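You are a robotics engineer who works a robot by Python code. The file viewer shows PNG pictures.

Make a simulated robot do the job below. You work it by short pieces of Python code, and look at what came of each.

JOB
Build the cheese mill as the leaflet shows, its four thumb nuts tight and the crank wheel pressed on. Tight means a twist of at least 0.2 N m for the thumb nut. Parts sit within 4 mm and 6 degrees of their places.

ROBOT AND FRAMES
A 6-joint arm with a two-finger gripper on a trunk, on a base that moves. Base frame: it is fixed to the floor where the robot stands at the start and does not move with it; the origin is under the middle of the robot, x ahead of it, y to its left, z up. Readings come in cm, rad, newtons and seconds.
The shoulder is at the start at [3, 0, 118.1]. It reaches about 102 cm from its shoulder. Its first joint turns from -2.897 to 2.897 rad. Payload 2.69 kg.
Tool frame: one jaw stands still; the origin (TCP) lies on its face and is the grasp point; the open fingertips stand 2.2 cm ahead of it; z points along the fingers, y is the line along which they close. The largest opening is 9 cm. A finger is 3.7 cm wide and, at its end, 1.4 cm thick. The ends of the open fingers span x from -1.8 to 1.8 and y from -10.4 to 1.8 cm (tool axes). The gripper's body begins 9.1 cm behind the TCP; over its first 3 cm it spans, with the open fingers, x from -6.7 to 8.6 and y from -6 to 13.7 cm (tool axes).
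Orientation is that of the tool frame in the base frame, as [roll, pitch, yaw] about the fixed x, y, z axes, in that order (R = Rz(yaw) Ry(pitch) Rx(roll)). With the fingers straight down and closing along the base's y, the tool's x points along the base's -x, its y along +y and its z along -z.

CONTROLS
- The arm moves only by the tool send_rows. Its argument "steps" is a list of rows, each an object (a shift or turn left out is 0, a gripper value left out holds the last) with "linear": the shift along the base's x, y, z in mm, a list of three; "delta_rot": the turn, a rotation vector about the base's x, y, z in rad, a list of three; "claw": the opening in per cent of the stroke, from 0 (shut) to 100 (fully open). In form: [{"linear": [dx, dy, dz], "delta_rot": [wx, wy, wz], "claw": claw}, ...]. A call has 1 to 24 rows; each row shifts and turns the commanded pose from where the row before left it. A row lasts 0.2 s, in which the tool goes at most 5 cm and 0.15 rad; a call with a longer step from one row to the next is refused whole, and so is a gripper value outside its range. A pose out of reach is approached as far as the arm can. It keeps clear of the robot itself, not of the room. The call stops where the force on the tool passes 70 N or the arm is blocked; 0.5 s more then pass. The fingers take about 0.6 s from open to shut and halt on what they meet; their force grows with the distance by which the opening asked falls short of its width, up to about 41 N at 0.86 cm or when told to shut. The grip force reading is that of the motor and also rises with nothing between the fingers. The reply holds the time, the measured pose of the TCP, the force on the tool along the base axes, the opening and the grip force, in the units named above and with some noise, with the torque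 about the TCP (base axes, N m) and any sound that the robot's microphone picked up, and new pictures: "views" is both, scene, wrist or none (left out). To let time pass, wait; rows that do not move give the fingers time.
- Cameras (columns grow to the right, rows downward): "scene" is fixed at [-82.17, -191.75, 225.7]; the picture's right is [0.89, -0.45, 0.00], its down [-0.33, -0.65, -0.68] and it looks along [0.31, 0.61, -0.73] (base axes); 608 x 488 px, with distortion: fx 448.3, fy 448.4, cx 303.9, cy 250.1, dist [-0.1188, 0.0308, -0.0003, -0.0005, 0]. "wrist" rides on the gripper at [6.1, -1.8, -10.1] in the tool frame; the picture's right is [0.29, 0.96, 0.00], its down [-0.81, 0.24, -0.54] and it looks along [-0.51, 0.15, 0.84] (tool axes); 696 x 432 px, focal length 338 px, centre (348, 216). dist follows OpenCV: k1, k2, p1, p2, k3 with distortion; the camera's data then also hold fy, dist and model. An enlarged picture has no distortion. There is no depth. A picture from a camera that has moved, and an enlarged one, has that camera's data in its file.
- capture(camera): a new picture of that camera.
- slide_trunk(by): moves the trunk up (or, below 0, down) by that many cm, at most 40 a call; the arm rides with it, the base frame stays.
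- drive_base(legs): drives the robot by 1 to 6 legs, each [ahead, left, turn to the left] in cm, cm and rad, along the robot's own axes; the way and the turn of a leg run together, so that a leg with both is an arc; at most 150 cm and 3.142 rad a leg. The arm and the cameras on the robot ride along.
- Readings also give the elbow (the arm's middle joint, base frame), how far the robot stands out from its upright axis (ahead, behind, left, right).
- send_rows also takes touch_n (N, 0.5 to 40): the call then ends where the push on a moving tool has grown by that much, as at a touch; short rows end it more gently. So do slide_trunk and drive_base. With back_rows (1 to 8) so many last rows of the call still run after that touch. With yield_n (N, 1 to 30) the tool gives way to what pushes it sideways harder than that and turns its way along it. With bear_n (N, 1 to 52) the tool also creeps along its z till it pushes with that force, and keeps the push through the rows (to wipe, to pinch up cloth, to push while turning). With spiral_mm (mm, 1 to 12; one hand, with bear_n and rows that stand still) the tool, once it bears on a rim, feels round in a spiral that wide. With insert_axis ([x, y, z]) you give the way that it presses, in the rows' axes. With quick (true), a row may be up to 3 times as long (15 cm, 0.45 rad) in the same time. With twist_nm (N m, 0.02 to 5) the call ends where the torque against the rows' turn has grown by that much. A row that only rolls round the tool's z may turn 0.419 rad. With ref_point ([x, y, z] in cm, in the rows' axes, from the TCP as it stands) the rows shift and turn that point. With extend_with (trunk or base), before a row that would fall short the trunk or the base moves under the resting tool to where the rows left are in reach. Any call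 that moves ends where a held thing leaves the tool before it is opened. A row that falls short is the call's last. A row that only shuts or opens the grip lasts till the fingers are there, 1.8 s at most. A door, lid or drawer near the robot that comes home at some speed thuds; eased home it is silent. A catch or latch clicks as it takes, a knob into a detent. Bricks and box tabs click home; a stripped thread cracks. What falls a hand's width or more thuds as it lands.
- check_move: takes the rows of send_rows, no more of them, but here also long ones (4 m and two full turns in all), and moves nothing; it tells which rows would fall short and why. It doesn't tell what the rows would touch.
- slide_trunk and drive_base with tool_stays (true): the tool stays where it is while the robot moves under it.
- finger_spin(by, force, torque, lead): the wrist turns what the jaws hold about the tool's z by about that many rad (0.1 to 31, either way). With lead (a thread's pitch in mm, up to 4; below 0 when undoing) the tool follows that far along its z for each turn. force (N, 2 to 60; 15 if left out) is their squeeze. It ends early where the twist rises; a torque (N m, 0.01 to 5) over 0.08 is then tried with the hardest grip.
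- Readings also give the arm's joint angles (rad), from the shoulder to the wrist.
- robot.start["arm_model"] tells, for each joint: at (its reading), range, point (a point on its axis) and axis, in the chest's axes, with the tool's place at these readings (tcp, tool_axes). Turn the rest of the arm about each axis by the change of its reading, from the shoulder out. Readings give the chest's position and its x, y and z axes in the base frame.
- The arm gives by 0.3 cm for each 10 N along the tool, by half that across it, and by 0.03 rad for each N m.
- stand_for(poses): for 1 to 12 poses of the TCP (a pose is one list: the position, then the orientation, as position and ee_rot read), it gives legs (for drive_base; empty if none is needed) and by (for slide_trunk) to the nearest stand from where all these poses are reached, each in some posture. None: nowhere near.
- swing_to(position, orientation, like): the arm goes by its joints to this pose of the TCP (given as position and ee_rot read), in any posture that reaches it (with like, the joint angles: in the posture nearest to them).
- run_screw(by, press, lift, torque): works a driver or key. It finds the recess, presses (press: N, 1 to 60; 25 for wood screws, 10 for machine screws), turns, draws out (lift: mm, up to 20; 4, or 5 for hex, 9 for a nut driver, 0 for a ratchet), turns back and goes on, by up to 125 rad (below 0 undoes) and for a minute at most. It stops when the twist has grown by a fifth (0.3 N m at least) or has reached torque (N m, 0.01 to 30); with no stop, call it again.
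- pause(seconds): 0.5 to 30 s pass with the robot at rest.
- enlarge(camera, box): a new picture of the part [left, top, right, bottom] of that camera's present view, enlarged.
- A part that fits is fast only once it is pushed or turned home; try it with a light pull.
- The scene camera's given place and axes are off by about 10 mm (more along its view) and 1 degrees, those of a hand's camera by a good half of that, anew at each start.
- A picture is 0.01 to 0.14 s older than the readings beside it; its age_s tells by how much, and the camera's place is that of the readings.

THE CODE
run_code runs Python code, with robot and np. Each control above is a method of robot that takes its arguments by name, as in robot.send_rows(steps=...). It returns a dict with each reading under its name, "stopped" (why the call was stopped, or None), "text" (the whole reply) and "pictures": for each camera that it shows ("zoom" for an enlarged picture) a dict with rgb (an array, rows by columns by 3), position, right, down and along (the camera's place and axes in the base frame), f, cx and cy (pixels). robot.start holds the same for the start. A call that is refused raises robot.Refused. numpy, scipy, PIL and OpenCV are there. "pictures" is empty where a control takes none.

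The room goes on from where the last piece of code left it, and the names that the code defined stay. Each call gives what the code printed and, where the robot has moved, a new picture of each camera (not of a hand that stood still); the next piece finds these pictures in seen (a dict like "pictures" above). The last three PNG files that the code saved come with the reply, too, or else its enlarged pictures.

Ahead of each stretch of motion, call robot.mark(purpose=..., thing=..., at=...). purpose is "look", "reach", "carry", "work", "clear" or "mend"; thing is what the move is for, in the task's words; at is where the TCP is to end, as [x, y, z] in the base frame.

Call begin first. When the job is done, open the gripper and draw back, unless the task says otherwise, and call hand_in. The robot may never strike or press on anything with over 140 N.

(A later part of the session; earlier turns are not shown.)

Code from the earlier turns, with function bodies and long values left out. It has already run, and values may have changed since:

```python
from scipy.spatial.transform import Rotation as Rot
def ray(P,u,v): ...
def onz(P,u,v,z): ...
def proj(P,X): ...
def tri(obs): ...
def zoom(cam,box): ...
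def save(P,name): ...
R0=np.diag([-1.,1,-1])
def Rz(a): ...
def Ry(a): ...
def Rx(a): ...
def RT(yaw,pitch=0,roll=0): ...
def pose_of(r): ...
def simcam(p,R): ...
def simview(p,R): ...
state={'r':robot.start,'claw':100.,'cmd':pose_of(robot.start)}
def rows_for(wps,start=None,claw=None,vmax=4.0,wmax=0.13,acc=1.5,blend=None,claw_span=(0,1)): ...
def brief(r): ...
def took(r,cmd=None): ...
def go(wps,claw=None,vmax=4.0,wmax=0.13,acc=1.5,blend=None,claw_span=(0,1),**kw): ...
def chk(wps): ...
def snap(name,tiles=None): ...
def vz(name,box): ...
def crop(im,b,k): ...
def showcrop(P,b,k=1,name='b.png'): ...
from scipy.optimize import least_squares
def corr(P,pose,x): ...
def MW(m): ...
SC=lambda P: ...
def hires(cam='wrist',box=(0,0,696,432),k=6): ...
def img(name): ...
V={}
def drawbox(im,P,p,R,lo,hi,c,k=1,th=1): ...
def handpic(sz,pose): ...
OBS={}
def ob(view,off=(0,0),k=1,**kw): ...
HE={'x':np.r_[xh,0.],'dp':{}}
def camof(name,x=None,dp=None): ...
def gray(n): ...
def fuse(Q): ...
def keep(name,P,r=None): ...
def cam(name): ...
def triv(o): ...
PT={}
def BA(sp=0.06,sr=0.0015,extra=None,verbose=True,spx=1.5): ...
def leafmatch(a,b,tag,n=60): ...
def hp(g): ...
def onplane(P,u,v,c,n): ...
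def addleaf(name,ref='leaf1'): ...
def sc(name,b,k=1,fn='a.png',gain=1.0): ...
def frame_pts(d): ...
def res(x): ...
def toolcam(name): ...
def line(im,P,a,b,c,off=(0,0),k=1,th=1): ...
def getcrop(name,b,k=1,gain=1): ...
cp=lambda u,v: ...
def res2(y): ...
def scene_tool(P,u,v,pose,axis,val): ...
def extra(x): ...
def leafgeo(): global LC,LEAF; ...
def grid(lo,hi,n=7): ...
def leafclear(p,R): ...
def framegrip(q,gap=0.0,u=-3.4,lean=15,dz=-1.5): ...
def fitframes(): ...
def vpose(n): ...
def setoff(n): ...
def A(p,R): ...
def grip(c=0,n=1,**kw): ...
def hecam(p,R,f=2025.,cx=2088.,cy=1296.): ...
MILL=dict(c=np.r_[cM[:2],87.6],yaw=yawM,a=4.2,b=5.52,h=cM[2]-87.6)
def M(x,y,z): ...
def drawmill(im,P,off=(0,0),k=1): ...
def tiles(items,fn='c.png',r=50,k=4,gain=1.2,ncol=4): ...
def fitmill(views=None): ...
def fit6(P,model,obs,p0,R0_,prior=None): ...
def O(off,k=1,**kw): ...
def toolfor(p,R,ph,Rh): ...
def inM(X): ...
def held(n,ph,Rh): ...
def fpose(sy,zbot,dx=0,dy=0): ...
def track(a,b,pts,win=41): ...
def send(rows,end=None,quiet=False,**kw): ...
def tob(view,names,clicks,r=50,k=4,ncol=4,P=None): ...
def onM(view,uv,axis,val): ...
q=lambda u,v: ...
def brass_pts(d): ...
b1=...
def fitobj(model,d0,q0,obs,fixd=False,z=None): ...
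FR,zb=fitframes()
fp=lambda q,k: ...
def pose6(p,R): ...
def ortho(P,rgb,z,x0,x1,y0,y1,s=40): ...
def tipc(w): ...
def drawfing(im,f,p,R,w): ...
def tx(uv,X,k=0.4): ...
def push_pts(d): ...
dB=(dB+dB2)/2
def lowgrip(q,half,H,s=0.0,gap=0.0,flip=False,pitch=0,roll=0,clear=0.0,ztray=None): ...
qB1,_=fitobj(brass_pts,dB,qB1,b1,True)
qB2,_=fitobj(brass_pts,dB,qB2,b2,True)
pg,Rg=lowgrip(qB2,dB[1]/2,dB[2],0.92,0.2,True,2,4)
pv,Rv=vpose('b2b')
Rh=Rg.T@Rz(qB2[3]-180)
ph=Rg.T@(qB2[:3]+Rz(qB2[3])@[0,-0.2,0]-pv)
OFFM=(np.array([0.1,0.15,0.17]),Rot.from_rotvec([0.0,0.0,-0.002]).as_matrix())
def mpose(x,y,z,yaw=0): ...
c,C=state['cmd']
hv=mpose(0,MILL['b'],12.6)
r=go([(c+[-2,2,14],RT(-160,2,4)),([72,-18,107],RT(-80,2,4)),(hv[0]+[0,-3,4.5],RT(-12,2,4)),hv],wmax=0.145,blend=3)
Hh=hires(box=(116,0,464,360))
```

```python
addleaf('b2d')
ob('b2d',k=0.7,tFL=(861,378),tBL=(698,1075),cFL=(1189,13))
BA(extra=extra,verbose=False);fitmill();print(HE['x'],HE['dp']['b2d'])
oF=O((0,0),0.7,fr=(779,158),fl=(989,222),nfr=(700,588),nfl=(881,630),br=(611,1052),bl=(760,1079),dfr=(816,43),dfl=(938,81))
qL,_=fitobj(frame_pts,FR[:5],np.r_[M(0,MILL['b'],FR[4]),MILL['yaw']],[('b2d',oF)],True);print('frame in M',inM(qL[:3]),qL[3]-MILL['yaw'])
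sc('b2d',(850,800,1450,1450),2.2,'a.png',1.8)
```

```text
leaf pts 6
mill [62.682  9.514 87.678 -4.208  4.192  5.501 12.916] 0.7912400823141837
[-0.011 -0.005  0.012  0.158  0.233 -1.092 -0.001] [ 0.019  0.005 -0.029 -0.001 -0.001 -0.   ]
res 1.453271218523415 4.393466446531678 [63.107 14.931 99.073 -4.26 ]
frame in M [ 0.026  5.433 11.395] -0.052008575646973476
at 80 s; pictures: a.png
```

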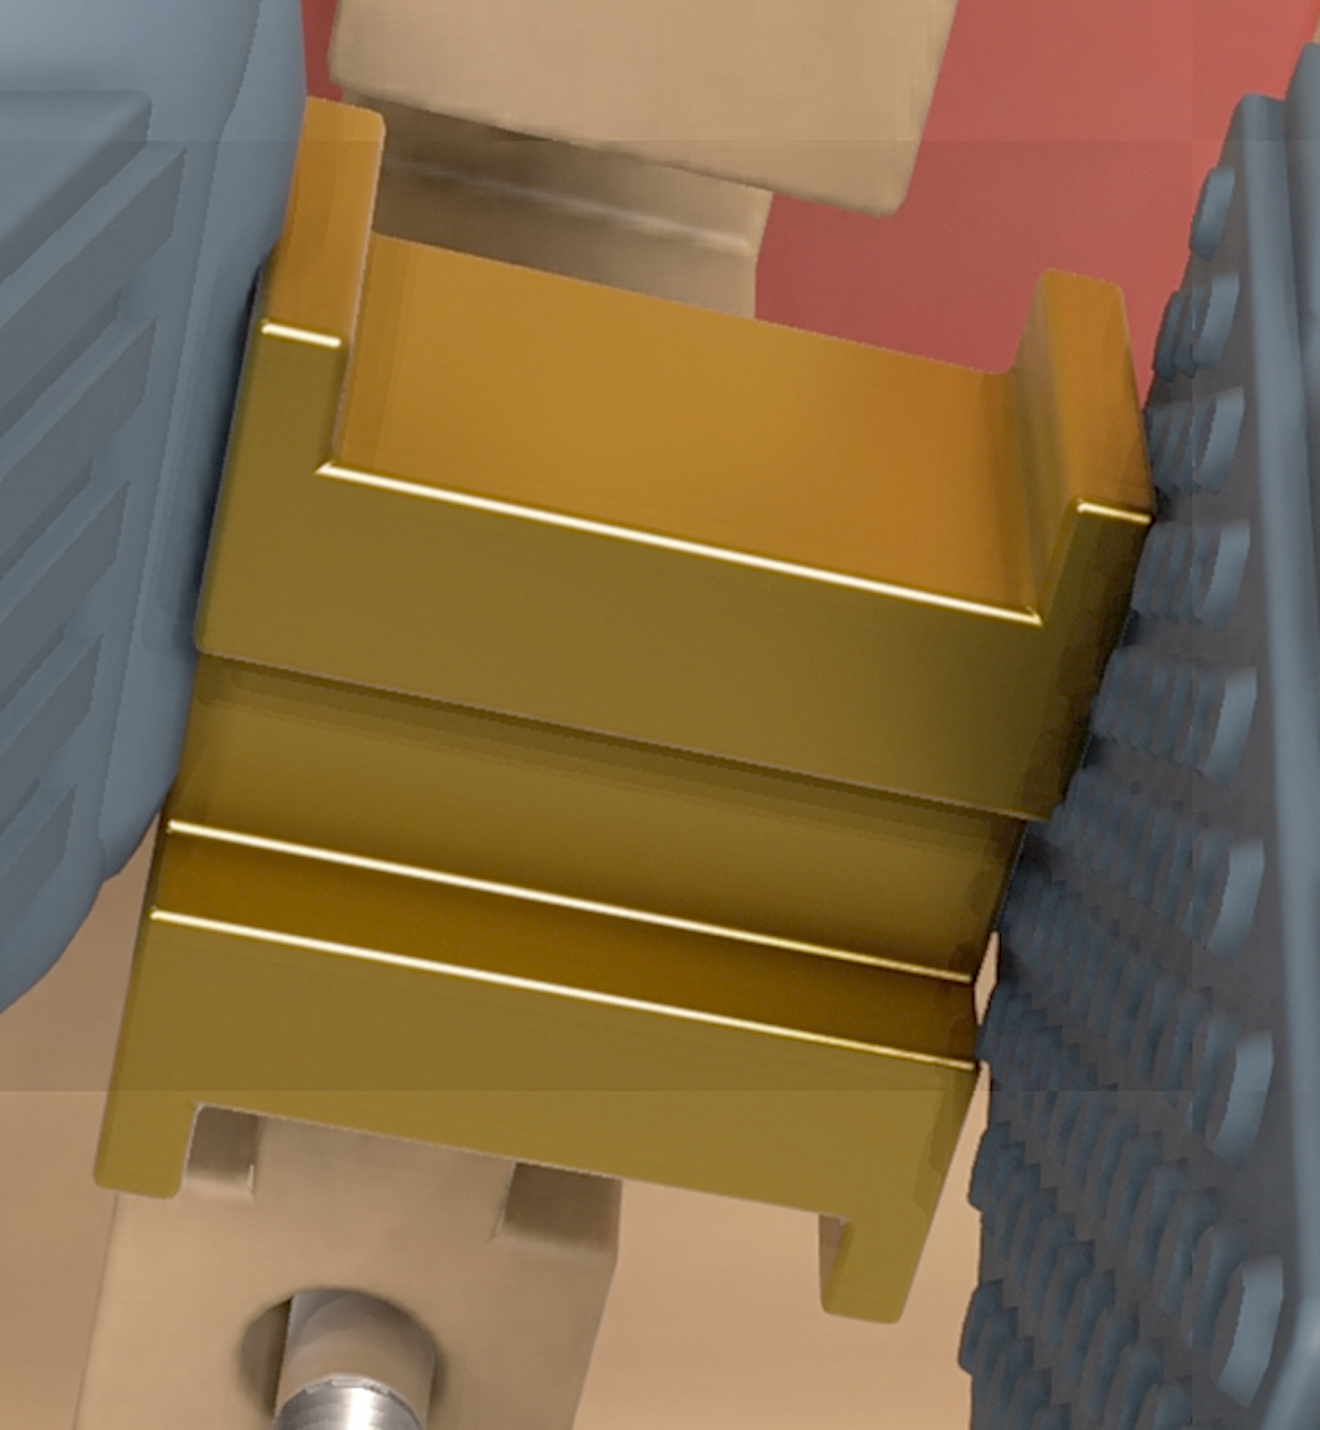

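```python
oh=O((850,800),2.2,fr=(260,320),fri=(350,338),frk=(331,459),flk=(1034,612),fli=(1073,498),fl=(1158,515),frc=(193,651),flc=(1055,823),brc=(146,909),blc=(981,1066),br=(90,1188),bri=(177,1201),brk=(195,1102),blk=(851,1218),bli=(822,1315),bl=(899,1327),brd=(163,821),bld=(977,981),fri0=(386,112),fli0=(1043,267),fl0=(1119,285))
ph0,Rh0=ph,Rh
ph,Rh=fit6(toolcam('b2d'),brass_pts(dB),oh,ph0,Rh0);print(ph0,ph,np.degrees(Rot.from_matrix(Rh@Rh0.T).as_rotvec()))
pf,Rf=held('b2d',ph,Rh);print(inM(pf),np.degrees(Rot.from_matrix(Rz(MILL['yaw']).T@Rf).as_rotvec()))
T=toolcam('b2d')
def res(x):
    m=brass_pts(x[6:]);R=Rot.from_rotvec(x[3:6]).as_matrix()@Rh0
    return np.r_[np.concatenate([proj(T,ph0+x[:3]+R@np.array(m[k]))[0]-uv for k,uv in oh.items()]),(x[6:]-dB)/0.02]
s=least_squares(res,np.r_[np.zeros(6),dB]);print(s.x[:3],np.degrees(s.x[3:6]),s.x[6:],np.abs(s.fun).mean())
save(np.zeros((8,8,3),np.uint8),'a.png')
```

```text
fit 0.7537089636341263 2.7644217998838485
[-0.793 -1.441  2.24 ] [-0.799 -1.419  2.345] [ 0.992 -0.086  0.133]
[-0.079  5.714 12.428] [-1.119 -0.087 -0.291]
[-0.01   0.022  0.117] [ 0.975 -0.25   0.144] [3.162 2.662 1.566 2.356 2.133 0.94  0.48 ] 0.6334168693809277
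at 80 s; pictures: a.png
```

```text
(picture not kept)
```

```python
setoff('b2d');nL=inM(qL[:3])
r=go([mpose(nL[0],nL[1],11.9),mpose(nL[0],nL[1],5.9)],vmax=0.6,acc=0.25,blend=0.15,touch_n=4)
p,R=pose_of(r);print(inM(p+R@ph))
```

```text
cmd-actual [ 0.178 -0.046  0.22 ] [0.002 0.    0.   ]
t 83.3 pos [62.34, 16.38, 96.51] rot [3.055, 0.034, 3.071] F [-2.0, 0.8, -1.0] T [-0.02, 0.03, -0.03] w 2.64 ff 40.7 STOP: stopped in row 14: the force on the tool changed by as much as was asked; the commanded pose now lies on the row's line, as far along as the tool got
[0.041 5.614 6.402]
at 83 s; pictures: scene, wrist
```

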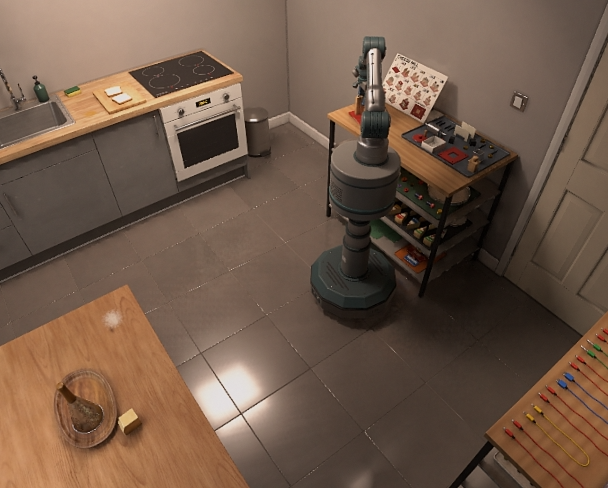

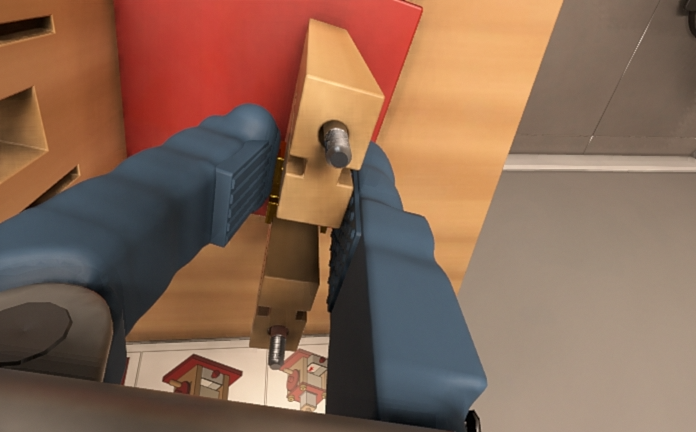

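```python
def RT2(yaw,pitch=0,roll=0): return Rz(yaw)@Rx(roll)@Ry(-pitch)@R0
def leangrip(q,half,H,xc,gap,pitch,roll,clear=0.0):
    Rl=RT2(0,pitch,roll);corner=np.array([xc,half+gap+H*np.tan(np.radians(roll)),clear])
    return q[:3]+Rz(q[3])@(corner-Rl@[1.85,0,2.2]),Rz(q[3])@Rl
qB1,_=fitobj(brass_pts,dB,qB1,b1,True)
pg,Rg=leangrip(qB1,dB[1]/2,dB[2],-0.75,0.2,30,4);print(pg,Rz(qB1[3]).T@(pg+Rg@(tipc(2.66)+[1.3,0,0])-qB1[:3]))
robot.mark(purpose='clear',thing='brass bearing',at=list(state['cmd'][0]+[0,0,9]))
r=grip(38);c,C=state['cmd']
r=go([(c+C[:,1]*0.25+[0,0,0.8],C),(c+C[:,1]*0.25+[0,0,9],C)],vmax=3,acc=1.2,blend=0.6)
robot.mark(purpose='reach',thing='brass bearing',at=list(pg))
state['off']=(np.array([0.15,0.05,0.15]),np.eye(3))
pre=pg+[0,0,2.5]-Rg[:,2]*3.5
wps=[([76,-10,107],RT(8,10)),A(pre-Rg[:,2]*7,Rg),A(pre,Rg)];chk(wps)
r=go(wps,claw=36,blend=5)
Hh=hires(box=(116,0,580,288));keep('b1a',Hh);print(V['b1a']['pose'][0]-pre)
sc('b1a',(0,0,2784,1728),0.55,'a.png',1.5)
```

```text
res 0.7600627742325504 2.285219489197033 [109.641 -41.621  86.181  33.62 ]
[108.637 -40.558  89.004] [-1.01  -1.952  1.303]
t 84.9 pos [62.41, 16.21, 96.6] rot [3.055, 0.034, 3.071] F [0.3, 1.5, -0.8] T [-0.05, -0.01, -0.04] w 3.43 ff 0.0 STOP: None
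t 86.6 pos [62.33, 16.34, 105.59] rot [3.057, 0.032, 3.071] F [-0.4, -0.5, 0.3] T [0.03, -0.01, 0.0] w 3.43 ff 0.0 STOP: None
every row is in reach
t 92.3 pos [107.37, -41.61, 94.81] rot [3.058, 0.523, -2.596] F [-1.4, 0.4, -0.1] T [0.01, 0.01, 0.02] w 3.28 ff 0.0 STOP: None
[0.083 0.061 0.07 ]
at 92 s; pictures: scene, wrist, a.png
```

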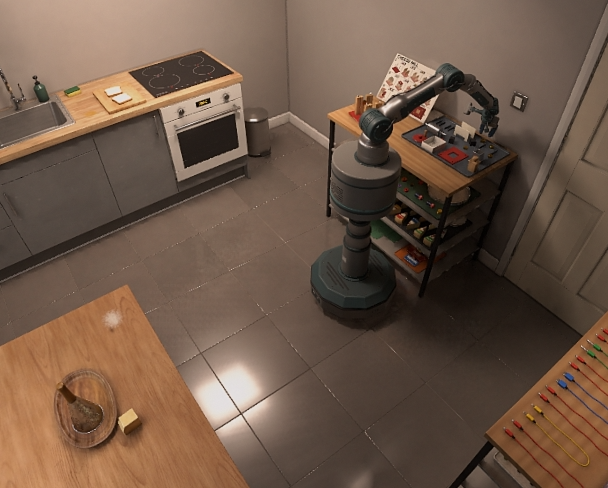

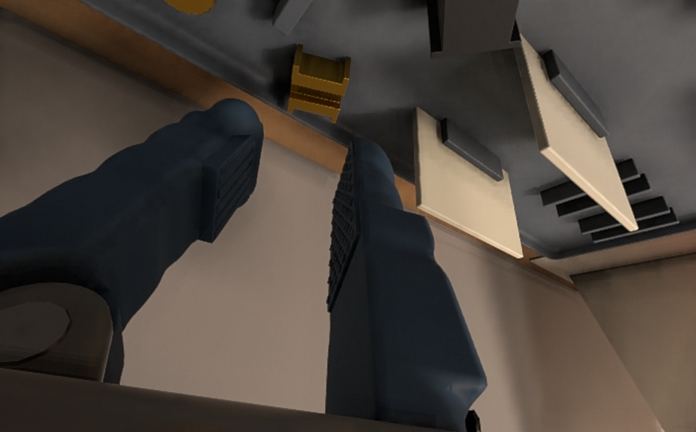

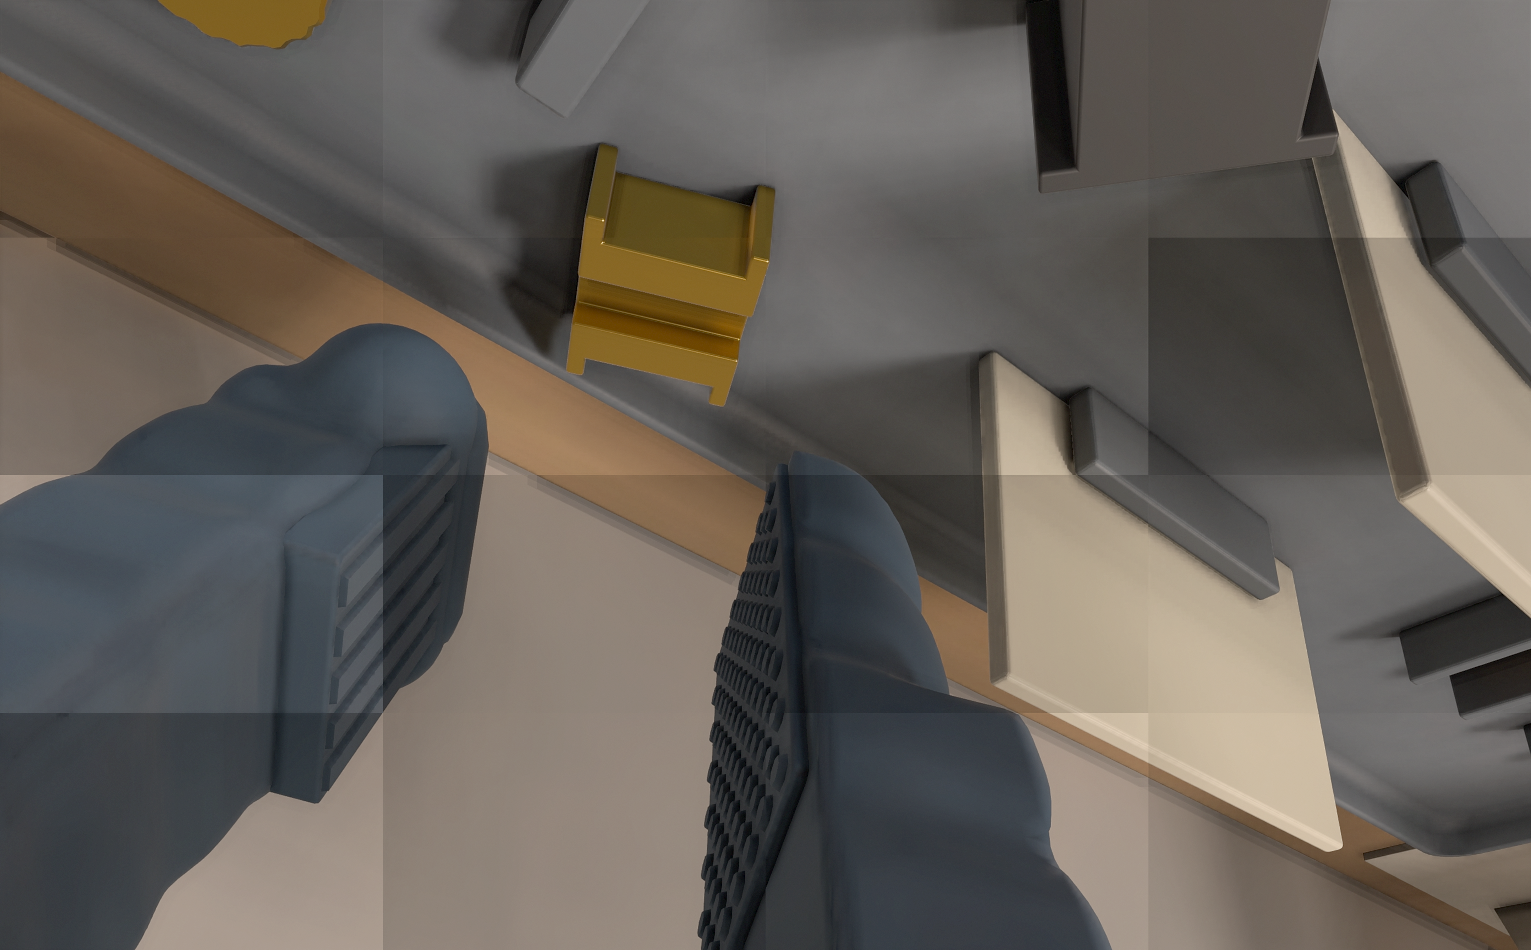

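```python
ob1=O((0,0),0.55,fr=(586,216),fl=(770,261),br=(566,372),bl=(724,407),frk=(602,242),flk=(747,276),brk=(584,358),blk=(713,386),fr0=(598,142),fl0=(776,188),brc=(573,324),blc=(739,361))
for k_,v in ob1.items():
    o={'b1a':tuple(v)}
    for vn,oo in b1:
        if k_ in oo: o[vn]=tuple(oo[k_])
    OBS['B1'+k_]=o
ob('b1a',k=0.55,pB1=(991,683),pB2=(1338,851),pA1=(1398,498))
OBS['pA2'].pop('wa',None);OBS['pB2'].pop('wa',None)
BA(extra=extra,verbose=False);fitmill();print(HE['x'],HE['dp']['b1a'])
b1.append(('b1a',ob1));qB1,_=fitobj(brass_pts,dB,qB1,b1,True);setoff('b1a')
pg,Rg=leangrip(qB1,dB[1]/2,dB[2],-0.75,0.2,30,4)
print('bar end',Rz(qB1[3]).T@(onz(camof('b1a'),567/.55,116/.55,87.5)-qB1[:3]))
r=go([A(pg+[0,0,2.2],Rg),A(pg+[0,0,-0.4],Rg)],vmax=0.6,acc=0.3,blend=0.8,touch_n=3.5)
print(pose_of(r)[0]-pg)
Hh=hires(box=(116,0,464,288));keep('b1b',Hh)
sc('b1b',(500,300,1700,1400),1,'a.png',1.8)
```

```text
mill [62.688  9.52  87.647 -4.215  4.193  5.502 12.921] 0.7821265352352877
[-0.01  -0.005  0.012  0.157  0.244 -1.066 -0.001] [-0.003  0.038 -0.025  0.    -0.    -0.   ]
res 0.7792179773702729 5.201517589380528 [109.617 -41.641  86.227  33.628]
cmd-actual [ 0.07  -0.049  0.105] [-0.002 -0.001 -0.   ]
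bar end [-2.815 -1.755  1.273]
t 95.7 pos [108.65, -40.57, 89.13] rot [3.058, 0.523, -2.596] F [-0.7, -0.5, 0.7] T [0.0, 0.01, 0.03] w 3.28 ff 0.2 STOP: stopped in row 13: the force on the tool changed by as much as was asked; the commanded pose now lies on the row's line, as far along as the tool got
[0.037 0.009 0.08 ]
at 96 s; pictures: scene, wrist, a.png
```

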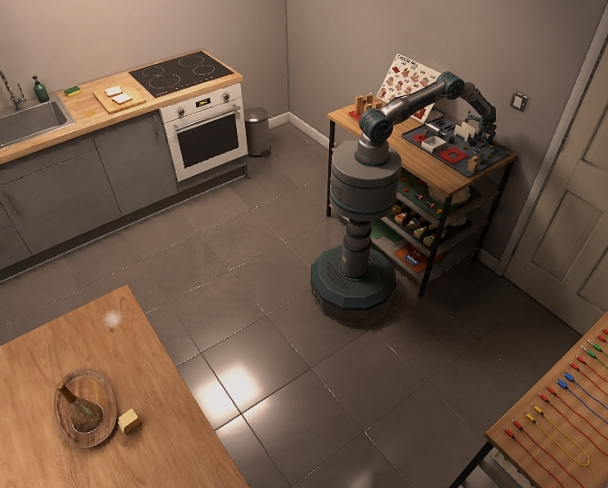

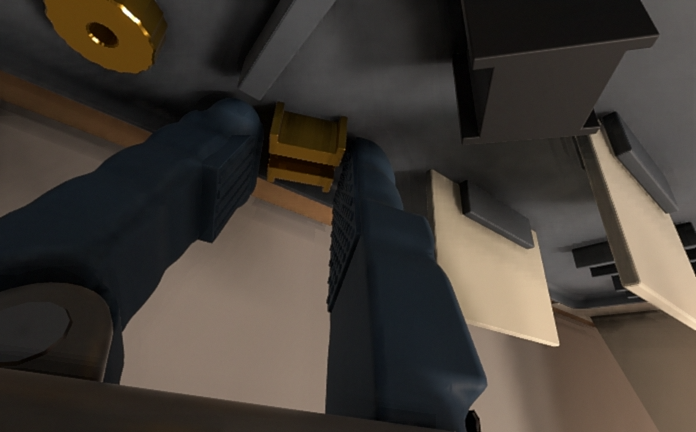

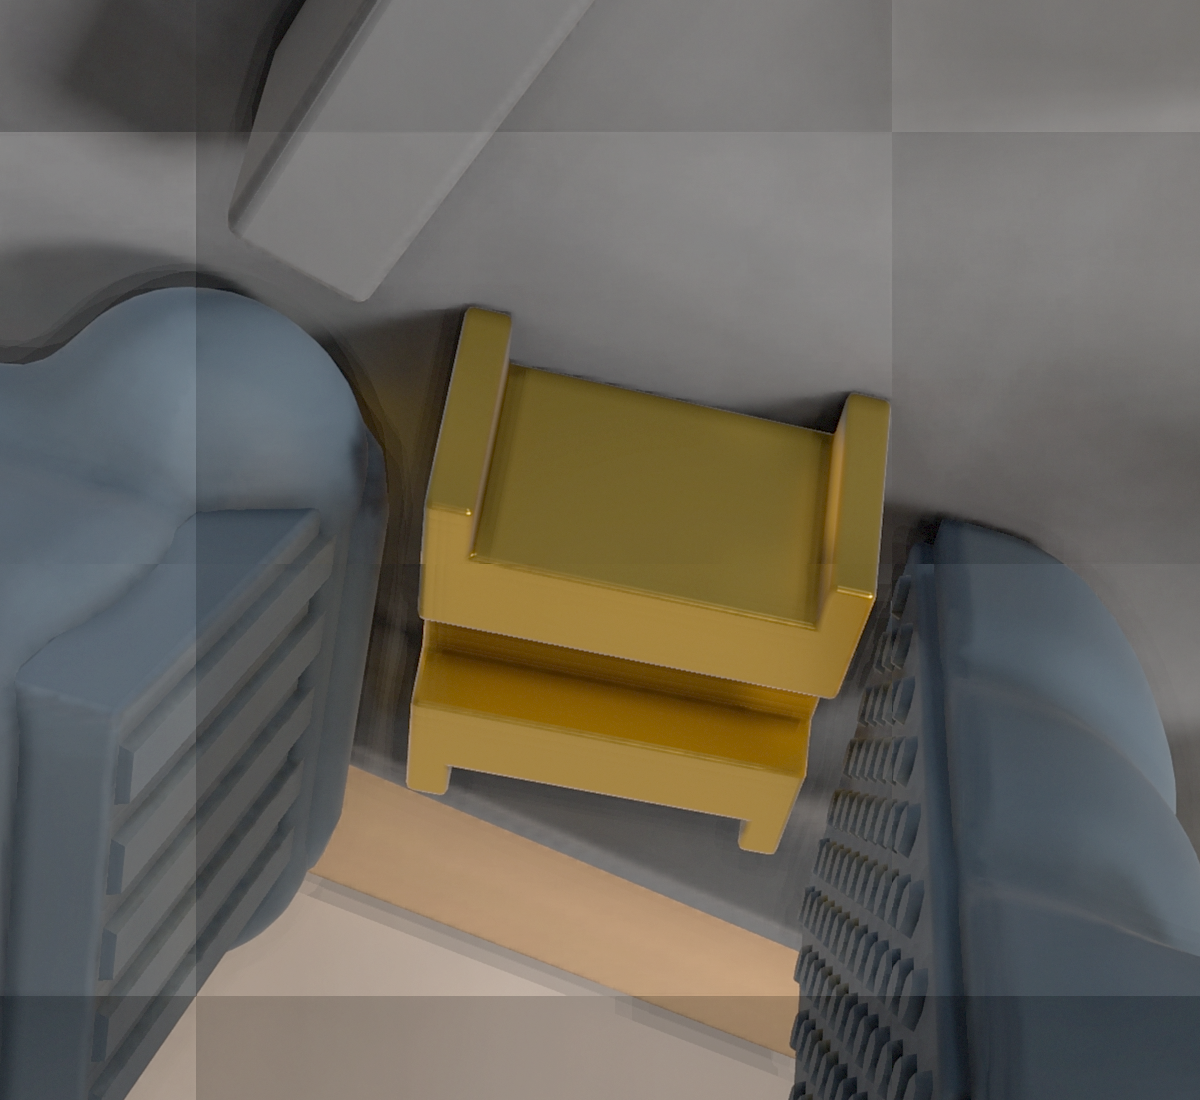

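```python
c,C=state['cmd'];d=Rz(qB1[3])@[0,-0.15,0]
r=send([{'linear':[float(x) for x in d*10]},{'claw':0.}])
Hh=hires(box=(116,0,464,288));keep('b1c',Hh)
sc('b1c',(700,500,1600,1300),1.3,'a.png',1.8)
```

```text
t 96.6 pos [108.69, -40.69, 89.01] rot [3.066, 0.526, -2.594] F [0.0, 0.7, 1.9] T [0.03, 0.04, -0.01] w 2.63 ff 41.2 STOP: None
at 97 s; pictures: scene, wrist, a.png
```

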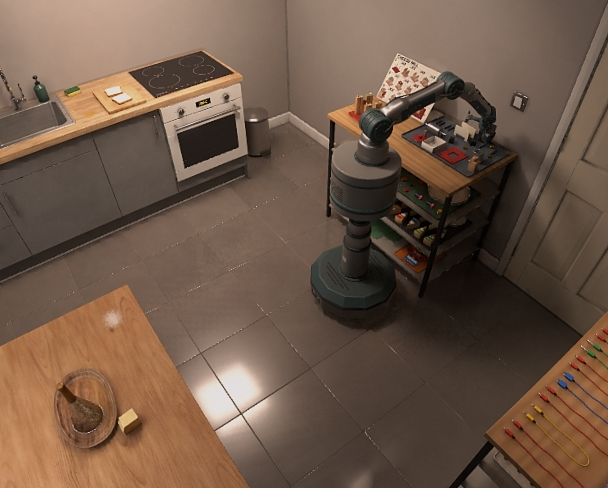

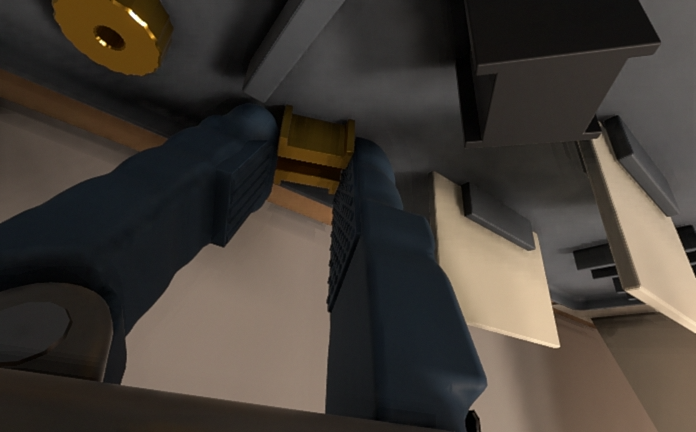

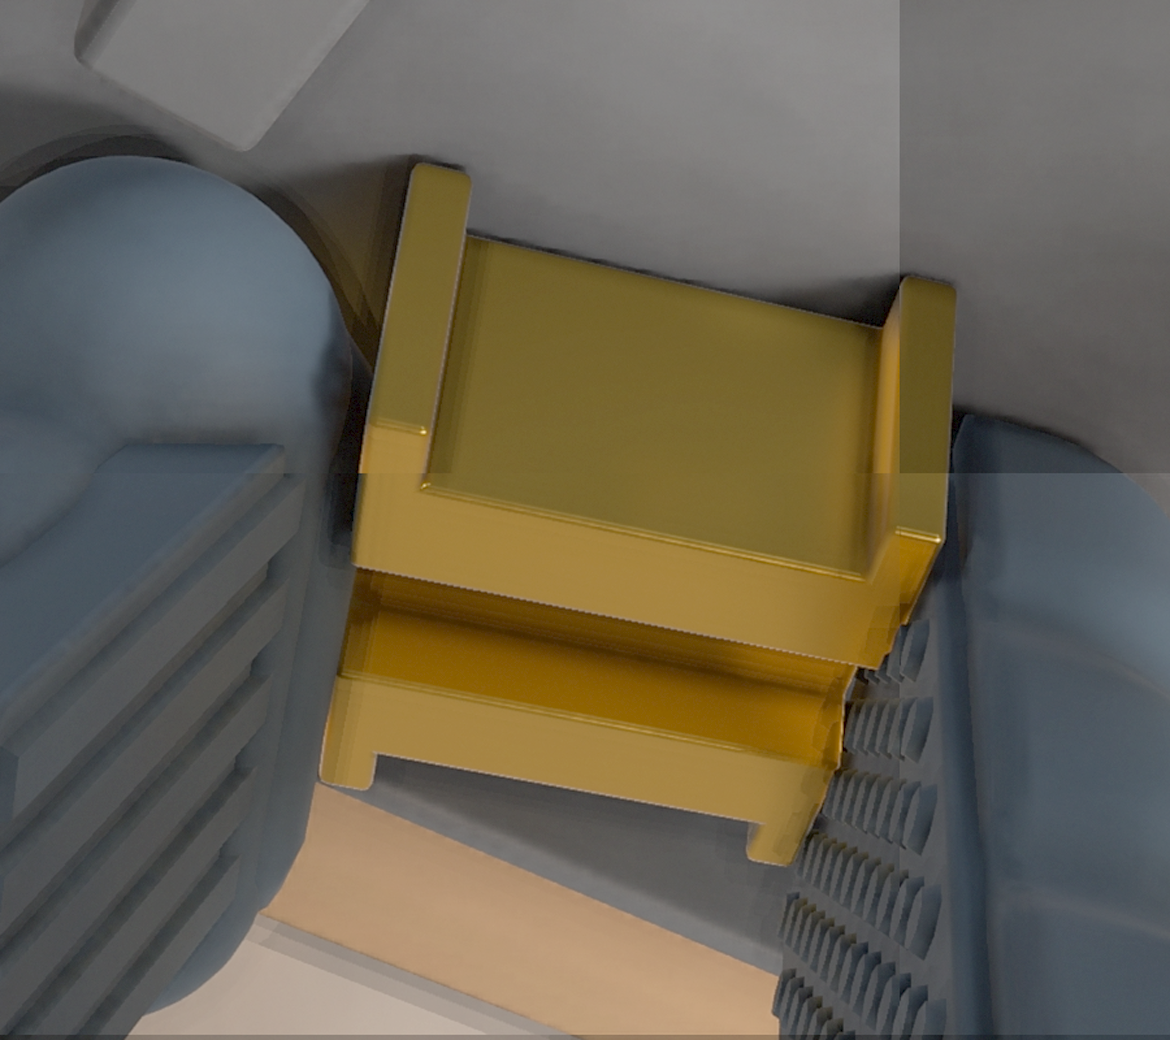

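```python
oh=O((700,500),1.3,fr=(368,422),fri=(430,432),frk=(424,486),flk=(865,576),fli=(895,529),fl=(946,540),frc=(351,566),brc=(336,674),blc=(838,768),br=(318,782),bri=(372,792),brk=(376,751),blk=(757,823),bli=(746,860),bl=(793,867),fr0=(412,161),fri0=(472,172),fli0=(902,274),fl0=(959,286))
pv,Rv=vpose('b1c');Rh0=Rv.T@Rz(qB1[3]);ph0=Rv.T@(qB1[:3]-pv)
ph,Rh=fit6(toolcam('b1c'),brass_pts(dB),oh,ph0,Rh0);print(ph0,ph,np.degrees(Rot.from_matrix(Rh@Rh0.T).as_rotvec()))
c,C=state['cmd'];state['off']=(np.array([0.15,0.0,0.2]),np.eye(3))
robot.mark(purpose='carry',thing='brass bearing',at=list(mpose(0,-MILL['b'],6.33)[0]))
hv=mpose(0,-MILL['b'],12.8)
r=go([(c+[0,0,3],C),(c+[-4,-2,11],C),([80,-20,107],RT2(12,30,4)),(hv[0]+[0,-3,4],hv[1]),hv],acc=1.0,blend=3)
Hh=hires(box=(116,0,696,360));keep('b1d',Hh)
sc('b1d',(0,0,3480,2160),0.48,'a.png',1.3)
print(track('b1c','b1d',[oh[k]+[696,0] for k in ('fr','fl','frk','flk','brk','blk')],61))
```

```text
fit 1.3278559599907775 4.145737535358194
[ 1.153 -1.522  2.41 ] [ 1.165 -1.417  2.414] [ 1.581 -0.336  0.417]
t 102.8 pos [62.19, 5.31, 103.25] rot [3.044, 0.524, 3.04] F [0.5, 0.0, -1.1] T [0.01, 0.01, 0.0] w 2.63 ff 41.1 STOP: None
[[ 1.   -3.    0.53]
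 [ 0.   -2.    0.73]
 [ 1.   -3.    0.6 ]
 [ 0.    0.    0.63]
 [ 0.   -3.    0.78]
 [ 0.   -1.    0.56]]
at 103 s; pictures: scene, wrist, a.png
```

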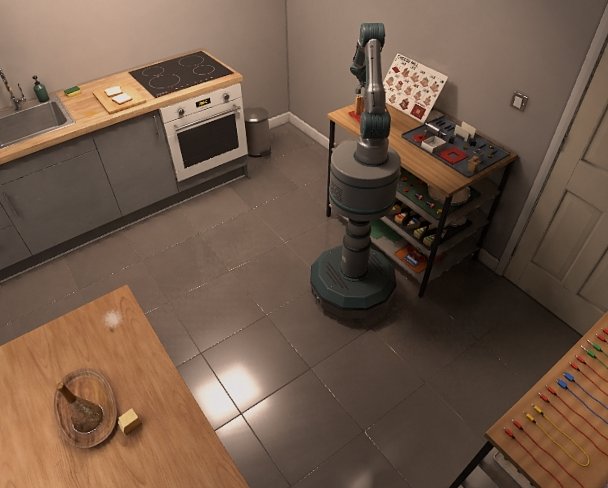

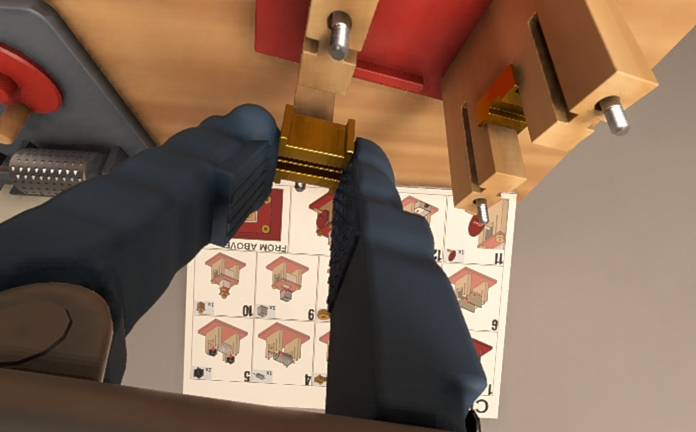

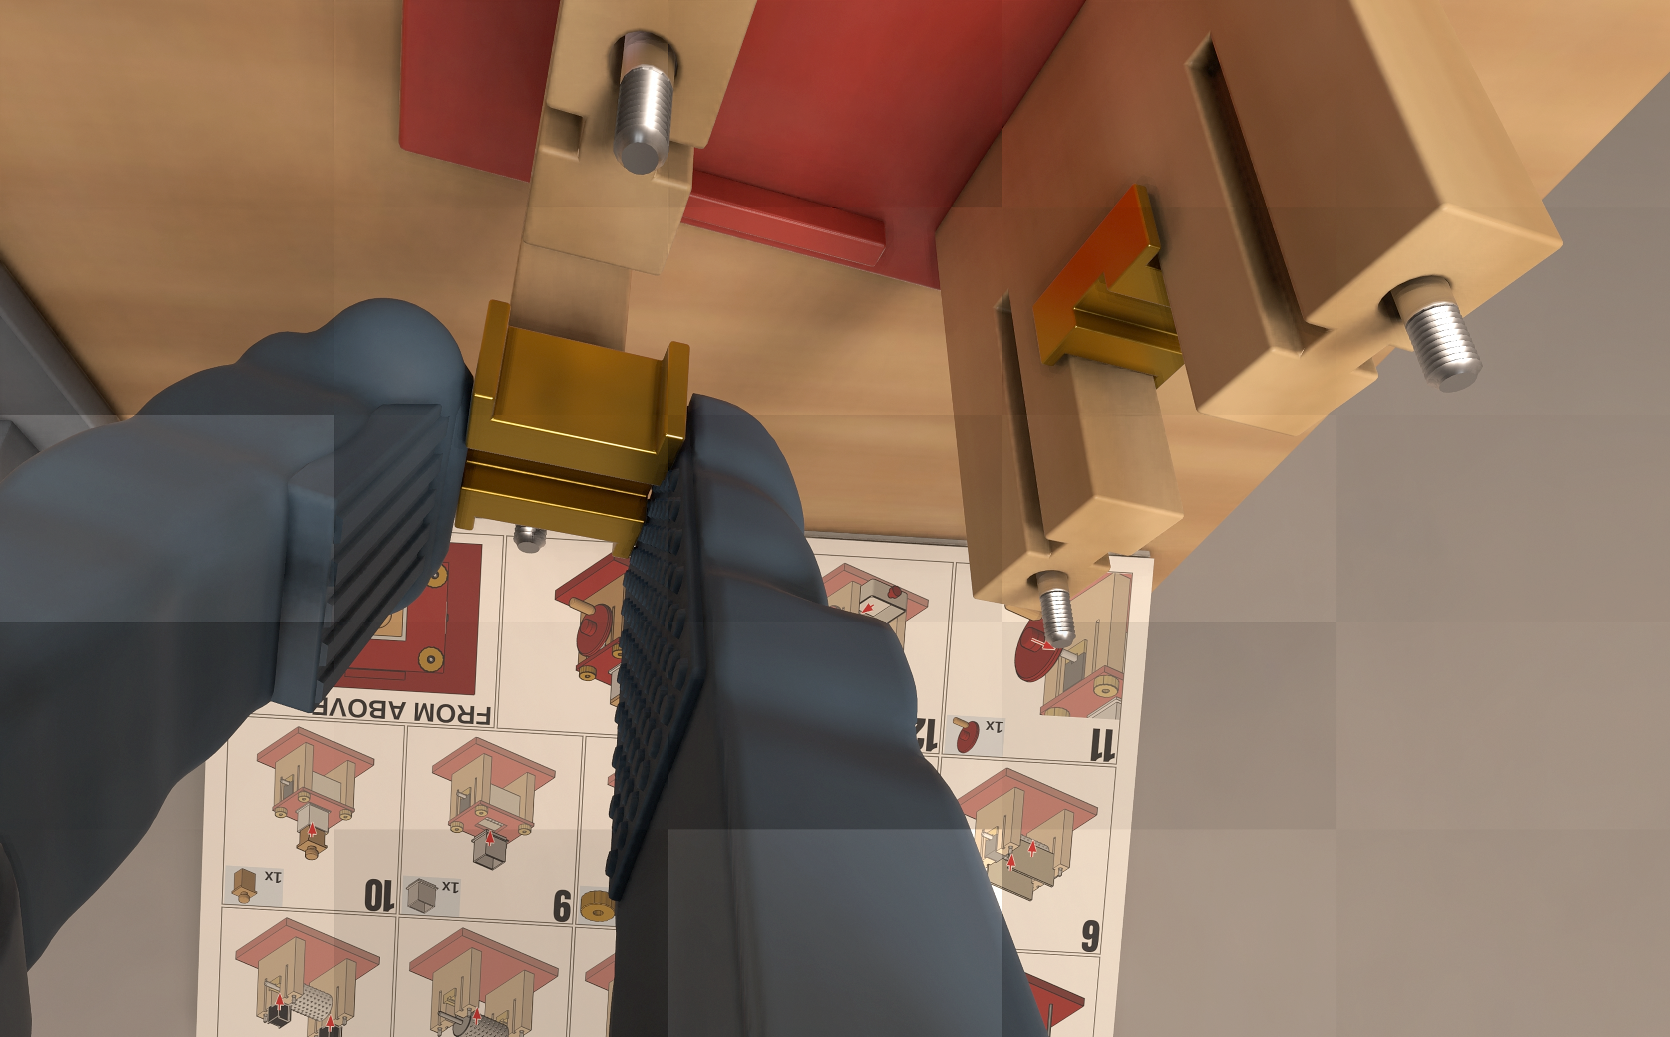

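```python
addleaf('b1d')
ob('b1d',k=0.48,tFR=(639,157),tFL=(1456,379),tBL=(1061,641),tBR=(529,546),cBR=(399,147),sL2=(877,267))
BA(extra=extra,verbose=False);fitmill();print(HE['x'],HE['dp']['b1d'])
for n,uv in dict(hole=(647,60),nfr=(522,240),nfl=(661,276),g1=(546,104),g2=(707,149)).items(): print(n,onM('b1d',np.array(uv)/.48,2,11.37))
for n,uv in dict(a=(1137,184),b=(1033,305),c=(1042,365),d=(1152,250)).items(): print(n,onM('b1d',np.array(uv)/.48,1,5.43-1.33))
oh2={k:v+[0.5,-2] for k,v in oh.items()};ph,Rh=fit6(toolcam('b1d'),brass_pts(dB),oh2,ph,Rh)
pf,Rf=held('b1d',ph,Rh);print(inM(pf),np.degrees(Rot.from_matrix(Rz(MILL['yaw']).T@Rf).as_rotvec()));setoff('b1d')
P=camof('b1d');tiles([('b1d',proj(P,PT[k])[0]) for k in ('tFR','tFL','tBL','tBR')])
```

```text
leaf pts 20
mill [62.699  9.524 87.667 -4.212  4.192  5.502 12.917] 0.8357320546592887
[-0.01  -0.005  0.012  0.147  0.247 -1.094 -0.001] [-0.031 -0.034  0.048  0.001  0.001 -0.   ]
hole [-4.242 -5.518 11.37 ]
nfr [-1.261 -6.534 11.37 ]
nfl [-1.232 -4.55  11.37 ]
g1 [-3.366 -6.532 11.37 ]
g2 [-3.365 -4.534 11.37 ]
a [-1.447  4.1    6.473]
b [1.743 4.1   6.397]
c [1.766 4.1   8.016]
d [-1.422  4.1    8.118]
fit 1.3223689165263415 4.122185317762842
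[ 0.052 -5.481 12.799] [-0.143 -0.033  0.114]
cmd-actual [ 0.079 -0.026  0.199] [ 0.002  0.002 -0.002]
at 103 s; pictures: c.png
```

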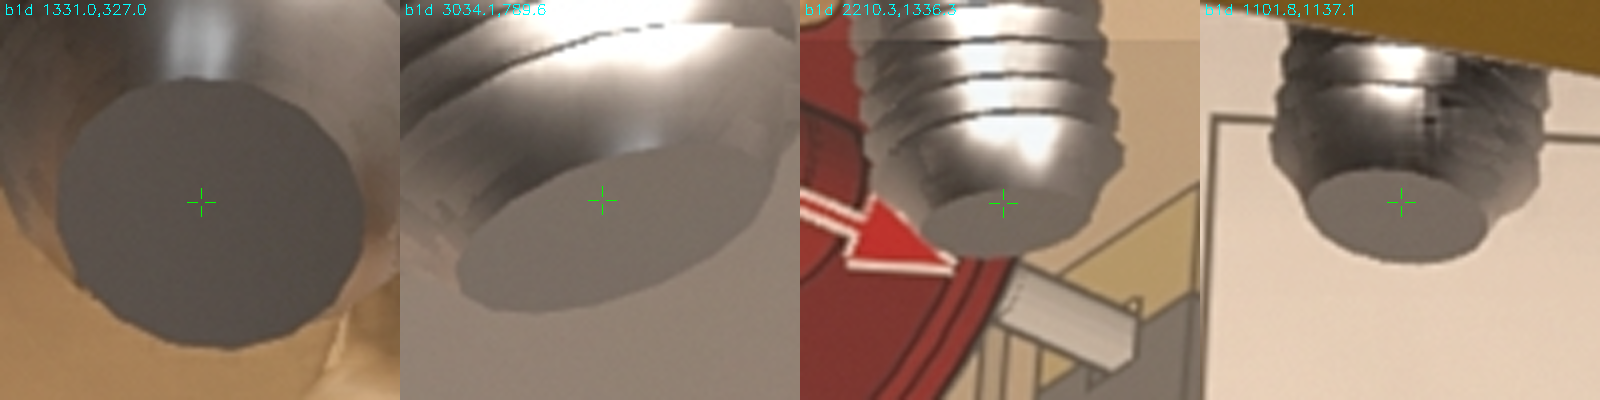

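```python
tob('b1d',('tFR','tFL','tBL','tBR'),[(210,214),(616,227),(1006,223),(1398,215)])
BA(extra=extra,verbose=False);fitmill();setoff('b1d');ph,Rh=fit6(toolcam('b1d'),brass_pts(dB),oh2,ph,Rh)
a_=onM('b1d',np.array((522,240))/.48,2,11.37);b_=onM('b1d',np.array((661,276))/.48,2,11.37);nR=(a_+b_)/2+[1.27,0,0];print(nR)
r=go([mpose(nR[0],nR[1],12.0),mpose(nR[0],nR[1],5.9)],vmax=0.6,acc=0.25,blend=0.15,touch_n=4)
p,R=pose_of(r);print(inM(p+R@ph))
sc('f1',(900,400,1950,1000),1.5,'a.png',1.5);sc('m2',(0,800,700,1200),2,'b.png',1.5)
```

```text
mill [62.693  9.522 87.676 -4.239  4.194  5.5   12.918] 0.7578741027611089
cmd-actual [ 0.073 -0.024  0.236] [ 0.003  0.002 -0.002]
fit 1.3222030929419475 4.121668337314077
[-0.003 -5.55  11.37 ]
t 106.3 pos [62.21, 5.18, 97.06] rot [3.044, 0.524, 3.04] F [0.2, -0.3, -0.6] T [0.01, 0.01, -0.02] w 2.63 ff 40.8 STOP: stopped in row 14: the force on the tool changed by as much as was asked; the commanded pose now lies on the row's line, as far along as the tool got
[ 0.052 -5.55   6.618]
at 106 s; pictures: scene, wrist, a.png, b.png
```

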